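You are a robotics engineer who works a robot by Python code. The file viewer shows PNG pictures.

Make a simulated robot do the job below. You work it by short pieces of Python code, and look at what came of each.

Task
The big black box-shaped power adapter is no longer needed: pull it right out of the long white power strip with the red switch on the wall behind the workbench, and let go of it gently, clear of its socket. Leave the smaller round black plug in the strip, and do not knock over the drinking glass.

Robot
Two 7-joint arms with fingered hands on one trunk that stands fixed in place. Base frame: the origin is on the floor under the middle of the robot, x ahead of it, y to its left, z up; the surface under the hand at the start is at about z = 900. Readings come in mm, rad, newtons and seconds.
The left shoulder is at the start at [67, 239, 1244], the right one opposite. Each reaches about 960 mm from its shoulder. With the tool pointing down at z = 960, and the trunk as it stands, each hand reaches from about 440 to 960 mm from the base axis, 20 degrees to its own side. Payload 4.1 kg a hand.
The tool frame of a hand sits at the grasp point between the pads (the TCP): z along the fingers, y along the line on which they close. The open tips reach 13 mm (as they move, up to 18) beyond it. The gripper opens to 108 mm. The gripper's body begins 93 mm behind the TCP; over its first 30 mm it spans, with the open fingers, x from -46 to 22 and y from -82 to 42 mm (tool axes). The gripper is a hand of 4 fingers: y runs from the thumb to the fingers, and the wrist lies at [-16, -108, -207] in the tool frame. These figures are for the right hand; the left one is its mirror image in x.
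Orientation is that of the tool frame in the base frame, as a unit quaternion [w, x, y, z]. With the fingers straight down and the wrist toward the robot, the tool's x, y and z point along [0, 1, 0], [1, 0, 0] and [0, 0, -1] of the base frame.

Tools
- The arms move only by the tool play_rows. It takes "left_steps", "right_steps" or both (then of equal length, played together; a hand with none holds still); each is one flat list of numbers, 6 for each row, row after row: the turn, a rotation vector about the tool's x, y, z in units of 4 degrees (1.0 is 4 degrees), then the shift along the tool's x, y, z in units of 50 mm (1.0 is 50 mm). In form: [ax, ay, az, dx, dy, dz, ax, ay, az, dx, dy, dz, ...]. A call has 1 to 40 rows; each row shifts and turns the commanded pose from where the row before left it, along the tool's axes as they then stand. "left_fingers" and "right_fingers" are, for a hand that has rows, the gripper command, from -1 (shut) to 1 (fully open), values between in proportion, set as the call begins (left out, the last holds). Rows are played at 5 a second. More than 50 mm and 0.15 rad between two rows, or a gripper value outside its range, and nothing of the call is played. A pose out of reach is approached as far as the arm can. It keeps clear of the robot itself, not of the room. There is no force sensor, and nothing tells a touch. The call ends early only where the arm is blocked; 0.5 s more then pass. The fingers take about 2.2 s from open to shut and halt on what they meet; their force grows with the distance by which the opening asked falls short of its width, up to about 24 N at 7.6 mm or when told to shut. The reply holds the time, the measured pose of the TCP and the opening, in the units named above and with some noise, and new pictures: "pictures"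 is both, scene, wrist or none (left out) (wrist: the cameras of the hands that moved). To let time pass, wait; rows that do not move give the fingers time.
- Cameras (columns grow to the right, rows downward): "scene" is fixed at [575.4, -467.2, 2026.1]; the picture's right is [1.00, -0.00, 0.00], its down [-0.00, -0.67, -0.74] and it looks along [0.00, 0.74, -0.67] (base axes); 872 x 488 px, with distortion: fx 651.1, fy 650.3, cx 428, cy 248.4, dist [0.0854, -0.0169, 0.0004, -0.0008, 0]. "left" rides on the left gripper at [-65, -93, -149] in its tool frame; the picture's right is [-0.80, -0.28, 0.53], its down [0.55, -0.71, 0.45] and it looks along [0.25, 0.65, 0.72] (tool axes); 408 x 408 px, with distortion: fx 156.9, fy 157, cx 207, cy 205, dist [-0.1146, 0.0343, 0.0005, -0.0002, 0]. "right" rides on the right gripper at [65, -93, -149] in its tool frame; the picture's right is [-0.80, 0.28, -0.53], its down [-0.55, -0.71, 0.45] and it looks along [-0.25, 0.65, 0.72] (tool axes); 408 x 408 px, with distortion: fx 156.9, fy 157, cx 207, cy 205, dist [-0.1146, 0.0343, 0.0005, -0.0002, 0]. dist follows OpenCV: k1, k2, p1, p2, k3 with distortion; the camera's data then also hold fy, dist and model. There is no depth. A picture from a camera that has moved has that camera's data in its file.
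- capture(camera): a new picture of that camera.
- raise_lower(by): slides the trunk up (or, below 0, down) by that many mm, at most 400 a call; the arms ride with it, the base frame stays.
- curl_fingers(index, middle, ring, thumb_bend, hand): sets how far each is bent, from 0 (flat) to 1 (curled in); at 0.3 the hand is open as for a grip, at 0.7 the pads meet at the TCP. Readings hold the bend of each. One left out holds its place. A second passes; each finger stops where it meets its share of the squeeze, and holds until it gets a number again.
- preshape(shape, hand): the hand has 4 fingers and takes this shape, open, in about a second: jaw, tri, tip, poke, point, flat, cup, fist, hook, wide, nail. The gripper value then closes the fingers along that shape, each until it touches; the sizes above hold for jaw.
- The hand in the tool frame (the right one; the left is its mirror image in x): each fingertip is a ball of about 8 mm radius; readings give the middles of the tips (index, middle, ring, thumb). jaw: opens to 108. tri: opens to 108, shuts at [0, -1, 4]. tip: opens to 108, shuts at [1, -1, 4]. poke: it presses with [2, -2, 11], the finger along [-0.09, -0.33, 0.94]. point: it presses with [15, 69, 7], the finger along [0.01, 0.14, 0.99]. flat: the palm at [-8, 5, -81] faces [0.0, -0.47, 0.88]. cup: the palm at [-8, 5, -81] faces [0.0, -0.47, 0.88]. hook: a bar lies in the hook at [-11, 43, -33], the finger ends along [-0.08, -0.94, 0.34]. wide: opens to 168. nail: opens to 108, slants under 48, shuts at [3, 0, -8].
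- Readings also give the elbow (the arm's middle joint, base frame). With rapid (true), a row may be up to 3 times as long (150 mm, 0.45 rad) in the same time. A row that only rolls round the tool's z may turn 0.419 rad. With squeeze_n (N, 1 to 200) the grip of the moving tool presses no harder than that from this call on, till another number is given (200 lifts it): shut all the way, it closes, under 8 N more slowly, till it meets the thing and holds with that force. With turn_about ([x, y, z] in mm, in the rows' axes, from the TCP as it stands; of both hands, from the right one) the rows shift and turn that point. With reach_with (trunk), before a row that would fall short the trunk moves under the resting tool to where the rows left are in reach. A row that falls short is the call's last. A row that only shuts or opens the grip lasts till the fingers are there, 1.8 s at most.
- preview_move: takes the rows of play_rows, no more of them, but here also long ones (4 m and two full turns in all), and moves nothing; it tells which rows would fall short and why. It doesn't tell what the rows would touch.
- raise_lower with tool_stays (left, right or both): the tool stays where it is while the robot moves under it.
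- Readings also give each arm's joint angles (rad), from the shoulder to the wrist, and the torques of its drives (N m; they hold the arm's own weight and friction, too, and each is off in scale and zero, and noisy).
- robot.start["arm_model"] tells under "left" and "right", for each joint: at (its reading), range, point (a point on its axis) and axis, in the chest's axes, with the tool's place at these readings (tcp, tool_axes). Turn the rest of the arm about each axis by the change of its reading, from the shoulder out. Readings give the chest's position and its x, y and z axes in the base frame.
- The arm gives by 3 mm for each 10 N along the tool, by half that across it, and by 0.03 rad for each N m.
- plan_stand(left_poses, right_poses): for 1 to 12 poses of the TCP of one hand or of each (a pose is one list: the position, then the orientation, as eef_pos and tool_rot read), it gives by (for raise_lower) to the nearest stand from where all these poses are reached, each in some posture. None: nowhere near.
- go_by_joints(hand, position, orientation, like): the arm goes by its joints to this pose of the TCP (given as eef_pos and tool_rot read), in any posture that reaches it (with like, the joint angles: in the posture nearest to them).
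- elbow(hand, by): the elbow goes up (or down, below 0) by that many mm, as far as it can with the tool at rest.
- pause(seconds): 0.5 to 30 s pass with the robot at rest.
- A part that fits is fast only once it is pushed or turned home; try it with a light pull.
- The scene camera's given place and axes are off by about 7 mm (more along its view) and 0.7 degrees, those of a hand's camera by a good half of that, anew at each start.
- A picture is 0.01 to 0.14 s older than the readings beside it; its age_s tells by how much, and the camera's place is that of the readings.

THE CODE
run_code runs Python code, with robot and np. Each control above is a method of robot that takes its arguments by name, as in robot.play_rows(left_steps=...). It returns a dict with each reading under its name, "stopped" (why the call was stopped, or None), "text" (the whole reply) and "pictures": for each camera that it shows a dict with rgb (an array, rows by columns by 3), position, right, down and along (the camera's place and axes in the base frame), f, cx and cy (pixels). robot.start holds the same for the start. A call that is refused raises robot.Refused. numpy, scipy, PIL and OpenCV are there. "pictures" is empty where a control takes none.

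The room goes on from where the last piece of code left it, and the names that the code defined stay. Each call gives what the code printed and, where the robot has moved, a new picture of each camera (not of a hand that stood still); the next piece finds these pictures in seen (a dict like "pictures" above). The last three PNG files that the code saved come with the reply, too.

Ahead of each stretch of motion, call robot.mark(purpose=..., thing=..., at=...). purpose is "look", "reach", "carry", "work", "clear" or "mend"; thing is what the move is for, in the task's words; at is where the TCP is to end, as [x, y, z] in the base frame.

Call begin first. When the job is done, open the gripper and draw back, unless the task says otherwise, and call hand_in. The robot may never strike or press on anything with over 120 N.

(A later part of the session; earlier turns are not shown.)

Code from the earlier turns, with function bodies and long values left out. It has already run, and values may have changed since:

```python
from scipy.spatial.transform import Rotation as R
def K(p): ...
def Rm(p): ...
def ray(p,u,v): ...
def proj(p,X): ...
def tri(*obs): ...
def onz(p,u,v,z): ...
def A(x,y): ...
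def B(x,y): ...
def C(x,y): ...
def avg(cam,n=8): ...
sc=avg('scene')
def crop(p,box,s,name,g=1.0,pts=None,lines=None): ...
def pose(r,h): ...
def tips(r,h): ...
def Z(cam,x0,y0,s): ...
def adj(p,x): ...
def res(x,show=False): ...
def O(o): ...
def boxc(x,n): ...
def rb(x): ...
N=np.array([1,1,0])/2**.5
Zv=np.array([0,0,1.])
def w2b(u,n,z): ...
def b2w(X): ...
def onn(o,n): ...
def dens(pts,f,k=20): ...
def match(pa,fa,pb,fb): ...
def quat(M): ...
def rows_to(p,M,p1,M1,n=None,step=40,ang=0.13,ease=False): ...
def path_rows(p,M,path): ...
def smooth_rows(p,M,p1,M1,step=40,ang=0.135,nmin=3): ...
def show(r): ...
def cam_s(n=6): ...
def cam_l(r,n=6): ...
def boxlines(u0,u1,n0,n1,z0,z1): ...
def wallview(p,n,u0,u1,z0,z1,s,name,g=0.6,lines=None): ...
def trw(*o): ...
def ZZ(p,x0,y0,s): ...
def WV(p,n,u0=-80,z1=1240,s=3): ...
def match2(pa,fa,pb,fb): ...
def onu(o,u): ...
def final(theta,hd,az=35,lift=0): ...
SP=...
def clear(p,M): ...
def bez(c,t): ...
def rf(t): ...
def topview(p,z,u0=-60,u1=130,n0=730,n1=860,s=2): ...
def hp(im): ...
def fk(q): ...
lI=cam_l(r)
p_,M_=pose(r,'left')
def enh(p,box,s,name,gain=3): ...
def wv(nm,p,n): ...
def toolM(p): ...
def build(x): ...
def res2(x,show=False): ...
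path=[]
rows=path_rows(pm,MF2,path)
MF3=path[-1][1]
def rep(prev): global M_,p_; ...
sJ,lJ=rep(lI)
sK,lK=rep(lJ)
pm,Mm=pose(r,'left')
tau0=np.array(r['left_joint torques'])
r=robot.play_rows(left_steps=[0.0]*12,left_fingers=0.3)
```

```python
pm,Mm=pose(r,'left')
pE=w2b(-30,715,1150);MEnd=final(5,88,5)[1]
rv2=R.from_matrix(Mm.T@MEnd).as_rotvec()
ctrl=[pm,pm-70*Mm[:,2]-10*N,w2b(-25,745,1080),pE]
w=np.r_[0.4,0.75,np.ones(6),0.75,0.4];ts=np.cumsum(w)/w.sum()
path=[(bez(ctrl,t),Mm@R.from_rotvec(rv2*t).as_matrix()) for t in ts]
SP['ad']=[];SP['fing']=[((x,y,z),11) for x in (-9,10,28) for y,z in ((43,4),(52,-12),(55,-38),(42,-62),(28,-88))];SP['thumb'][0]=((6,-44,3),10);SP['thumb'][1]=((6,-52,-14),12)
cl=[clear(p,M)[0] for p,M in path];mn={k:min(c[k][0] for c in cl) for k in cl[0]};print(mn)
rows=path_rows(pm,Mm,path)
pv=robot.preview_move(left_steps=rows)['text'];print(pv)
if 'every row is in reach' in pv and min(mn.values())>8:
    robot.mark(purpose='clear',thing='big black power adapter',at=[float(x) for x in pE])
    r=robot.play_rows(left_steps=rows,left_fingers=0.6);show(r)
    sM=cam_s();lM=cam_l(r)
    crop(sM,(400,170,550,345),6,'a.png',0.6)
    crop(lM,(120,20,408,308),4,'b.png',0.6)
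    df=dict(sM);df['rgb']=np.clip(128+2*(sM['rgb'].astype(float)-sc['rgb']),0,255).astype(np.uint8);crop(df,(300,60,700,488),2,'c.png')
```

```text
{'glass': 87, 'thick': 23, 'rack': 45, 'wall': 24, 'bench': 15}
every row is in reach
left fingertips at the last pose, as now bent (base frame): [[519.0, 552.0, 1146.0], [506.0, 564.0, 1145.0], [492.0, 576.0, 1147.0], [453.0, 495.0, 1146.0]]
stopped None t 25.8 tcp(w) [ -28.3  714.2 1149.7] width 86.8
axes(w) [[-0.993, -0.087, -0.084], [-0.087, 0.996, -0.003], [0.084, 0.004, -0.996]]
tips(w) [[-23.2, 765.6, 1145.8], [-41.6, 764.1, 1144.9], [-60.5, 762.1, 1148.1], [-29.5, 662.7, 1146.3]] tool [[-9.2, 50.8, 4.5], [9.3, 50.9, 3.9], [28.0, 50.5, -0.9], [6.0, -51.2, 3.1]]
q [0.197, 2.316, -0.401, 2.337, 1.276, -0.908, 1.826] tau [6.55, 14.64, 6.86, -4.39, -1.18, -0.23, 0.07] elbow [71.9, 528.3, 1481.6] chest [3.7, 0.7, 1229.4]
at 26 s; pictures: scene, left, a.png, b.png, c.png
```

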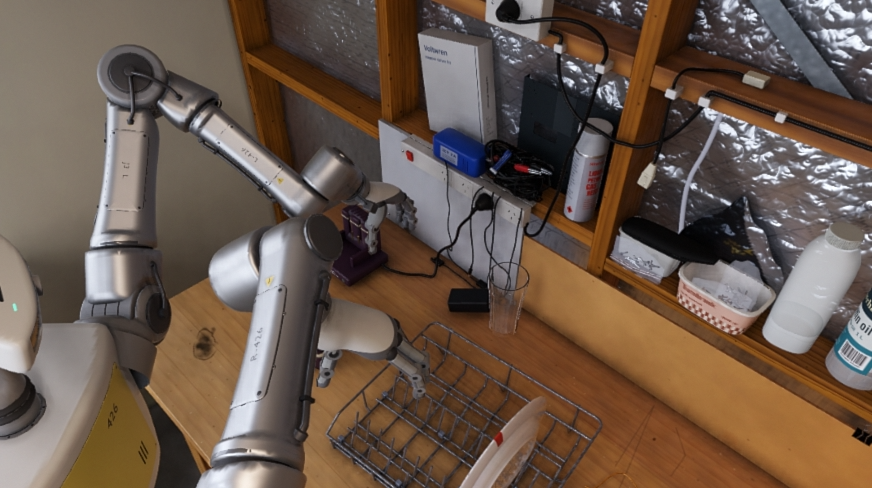

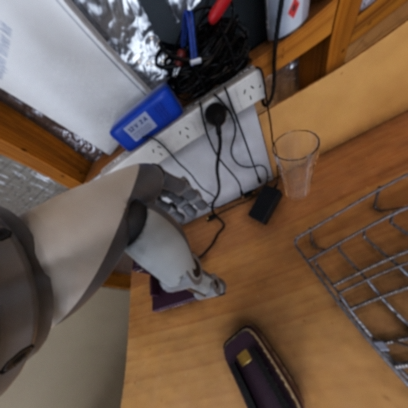

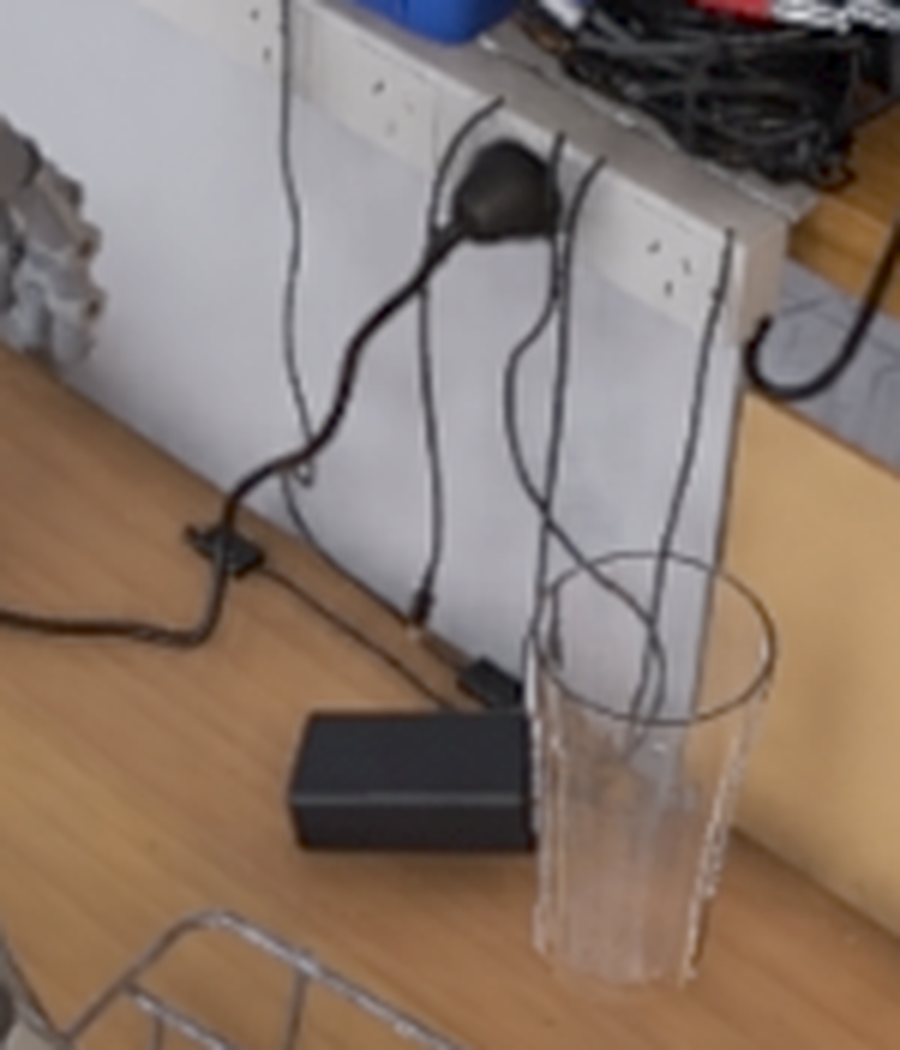

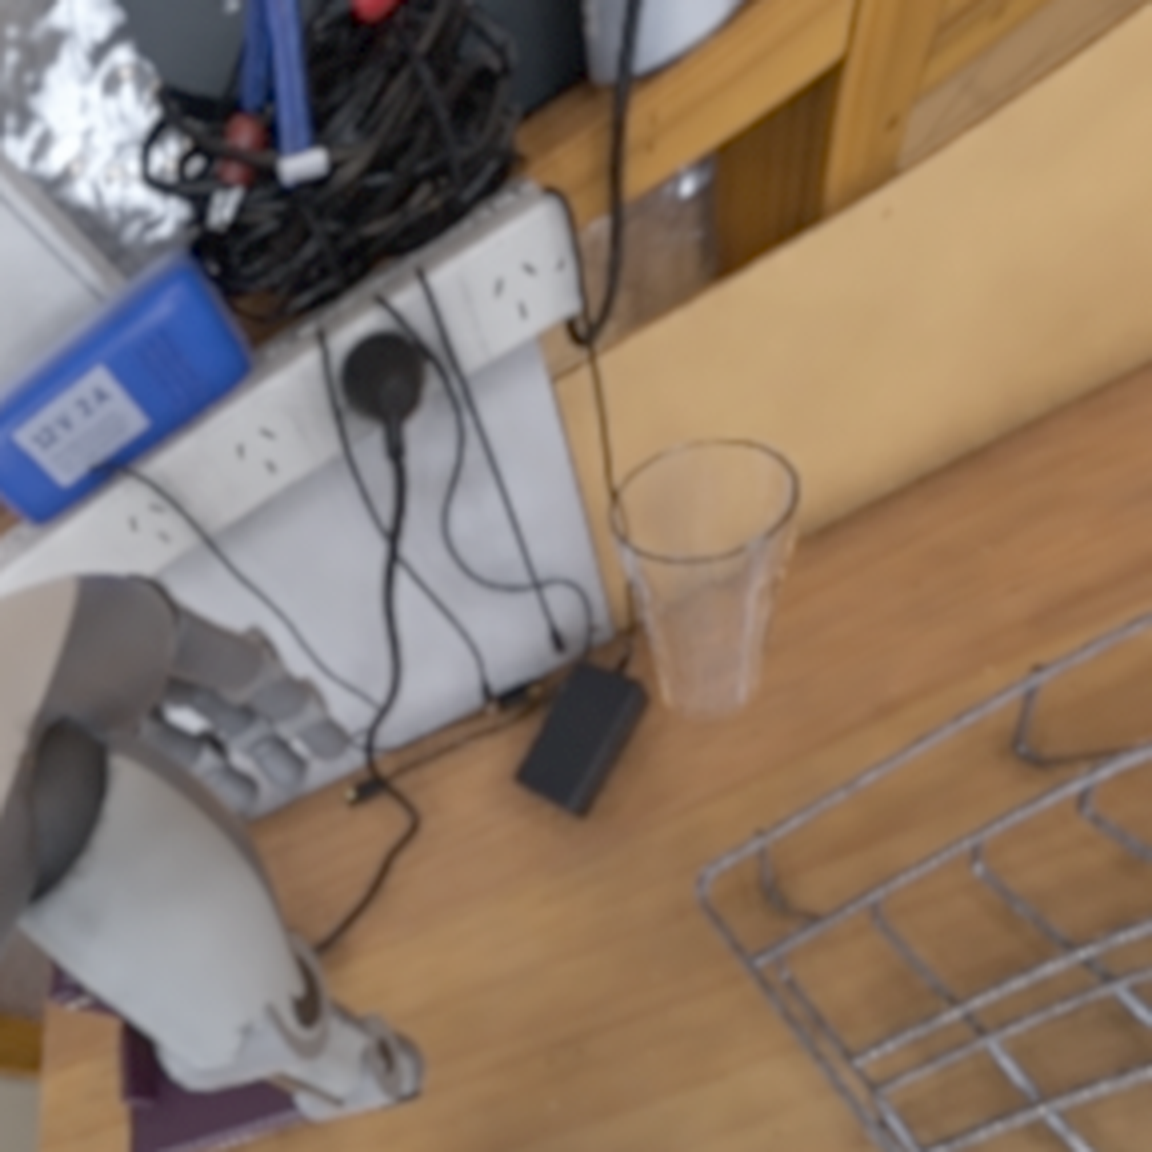

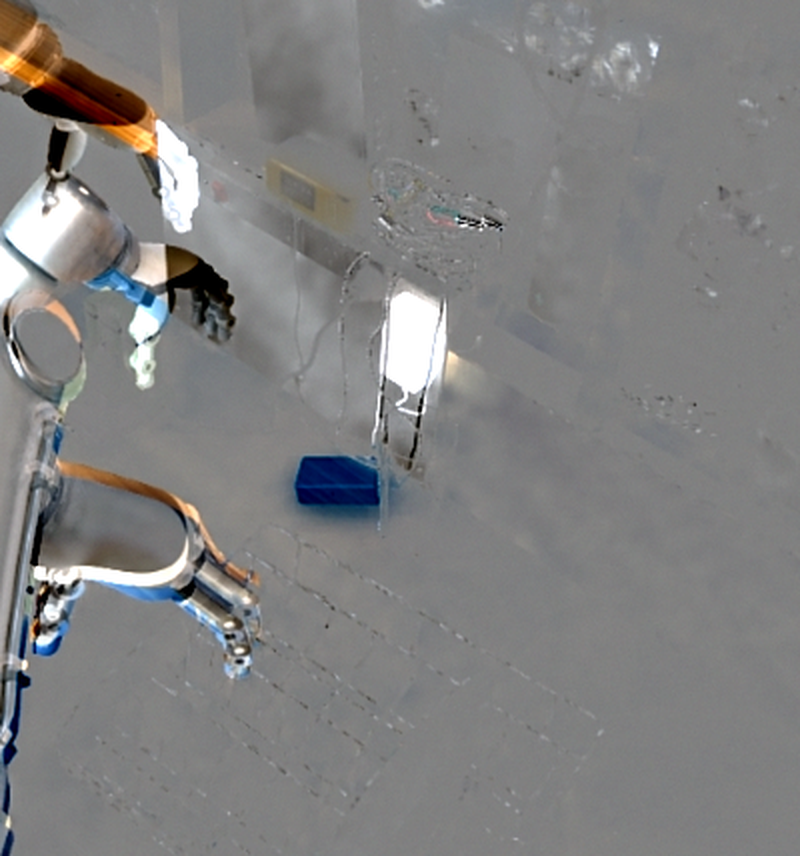

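Request:
hand_in()

```text
Handed in.
```

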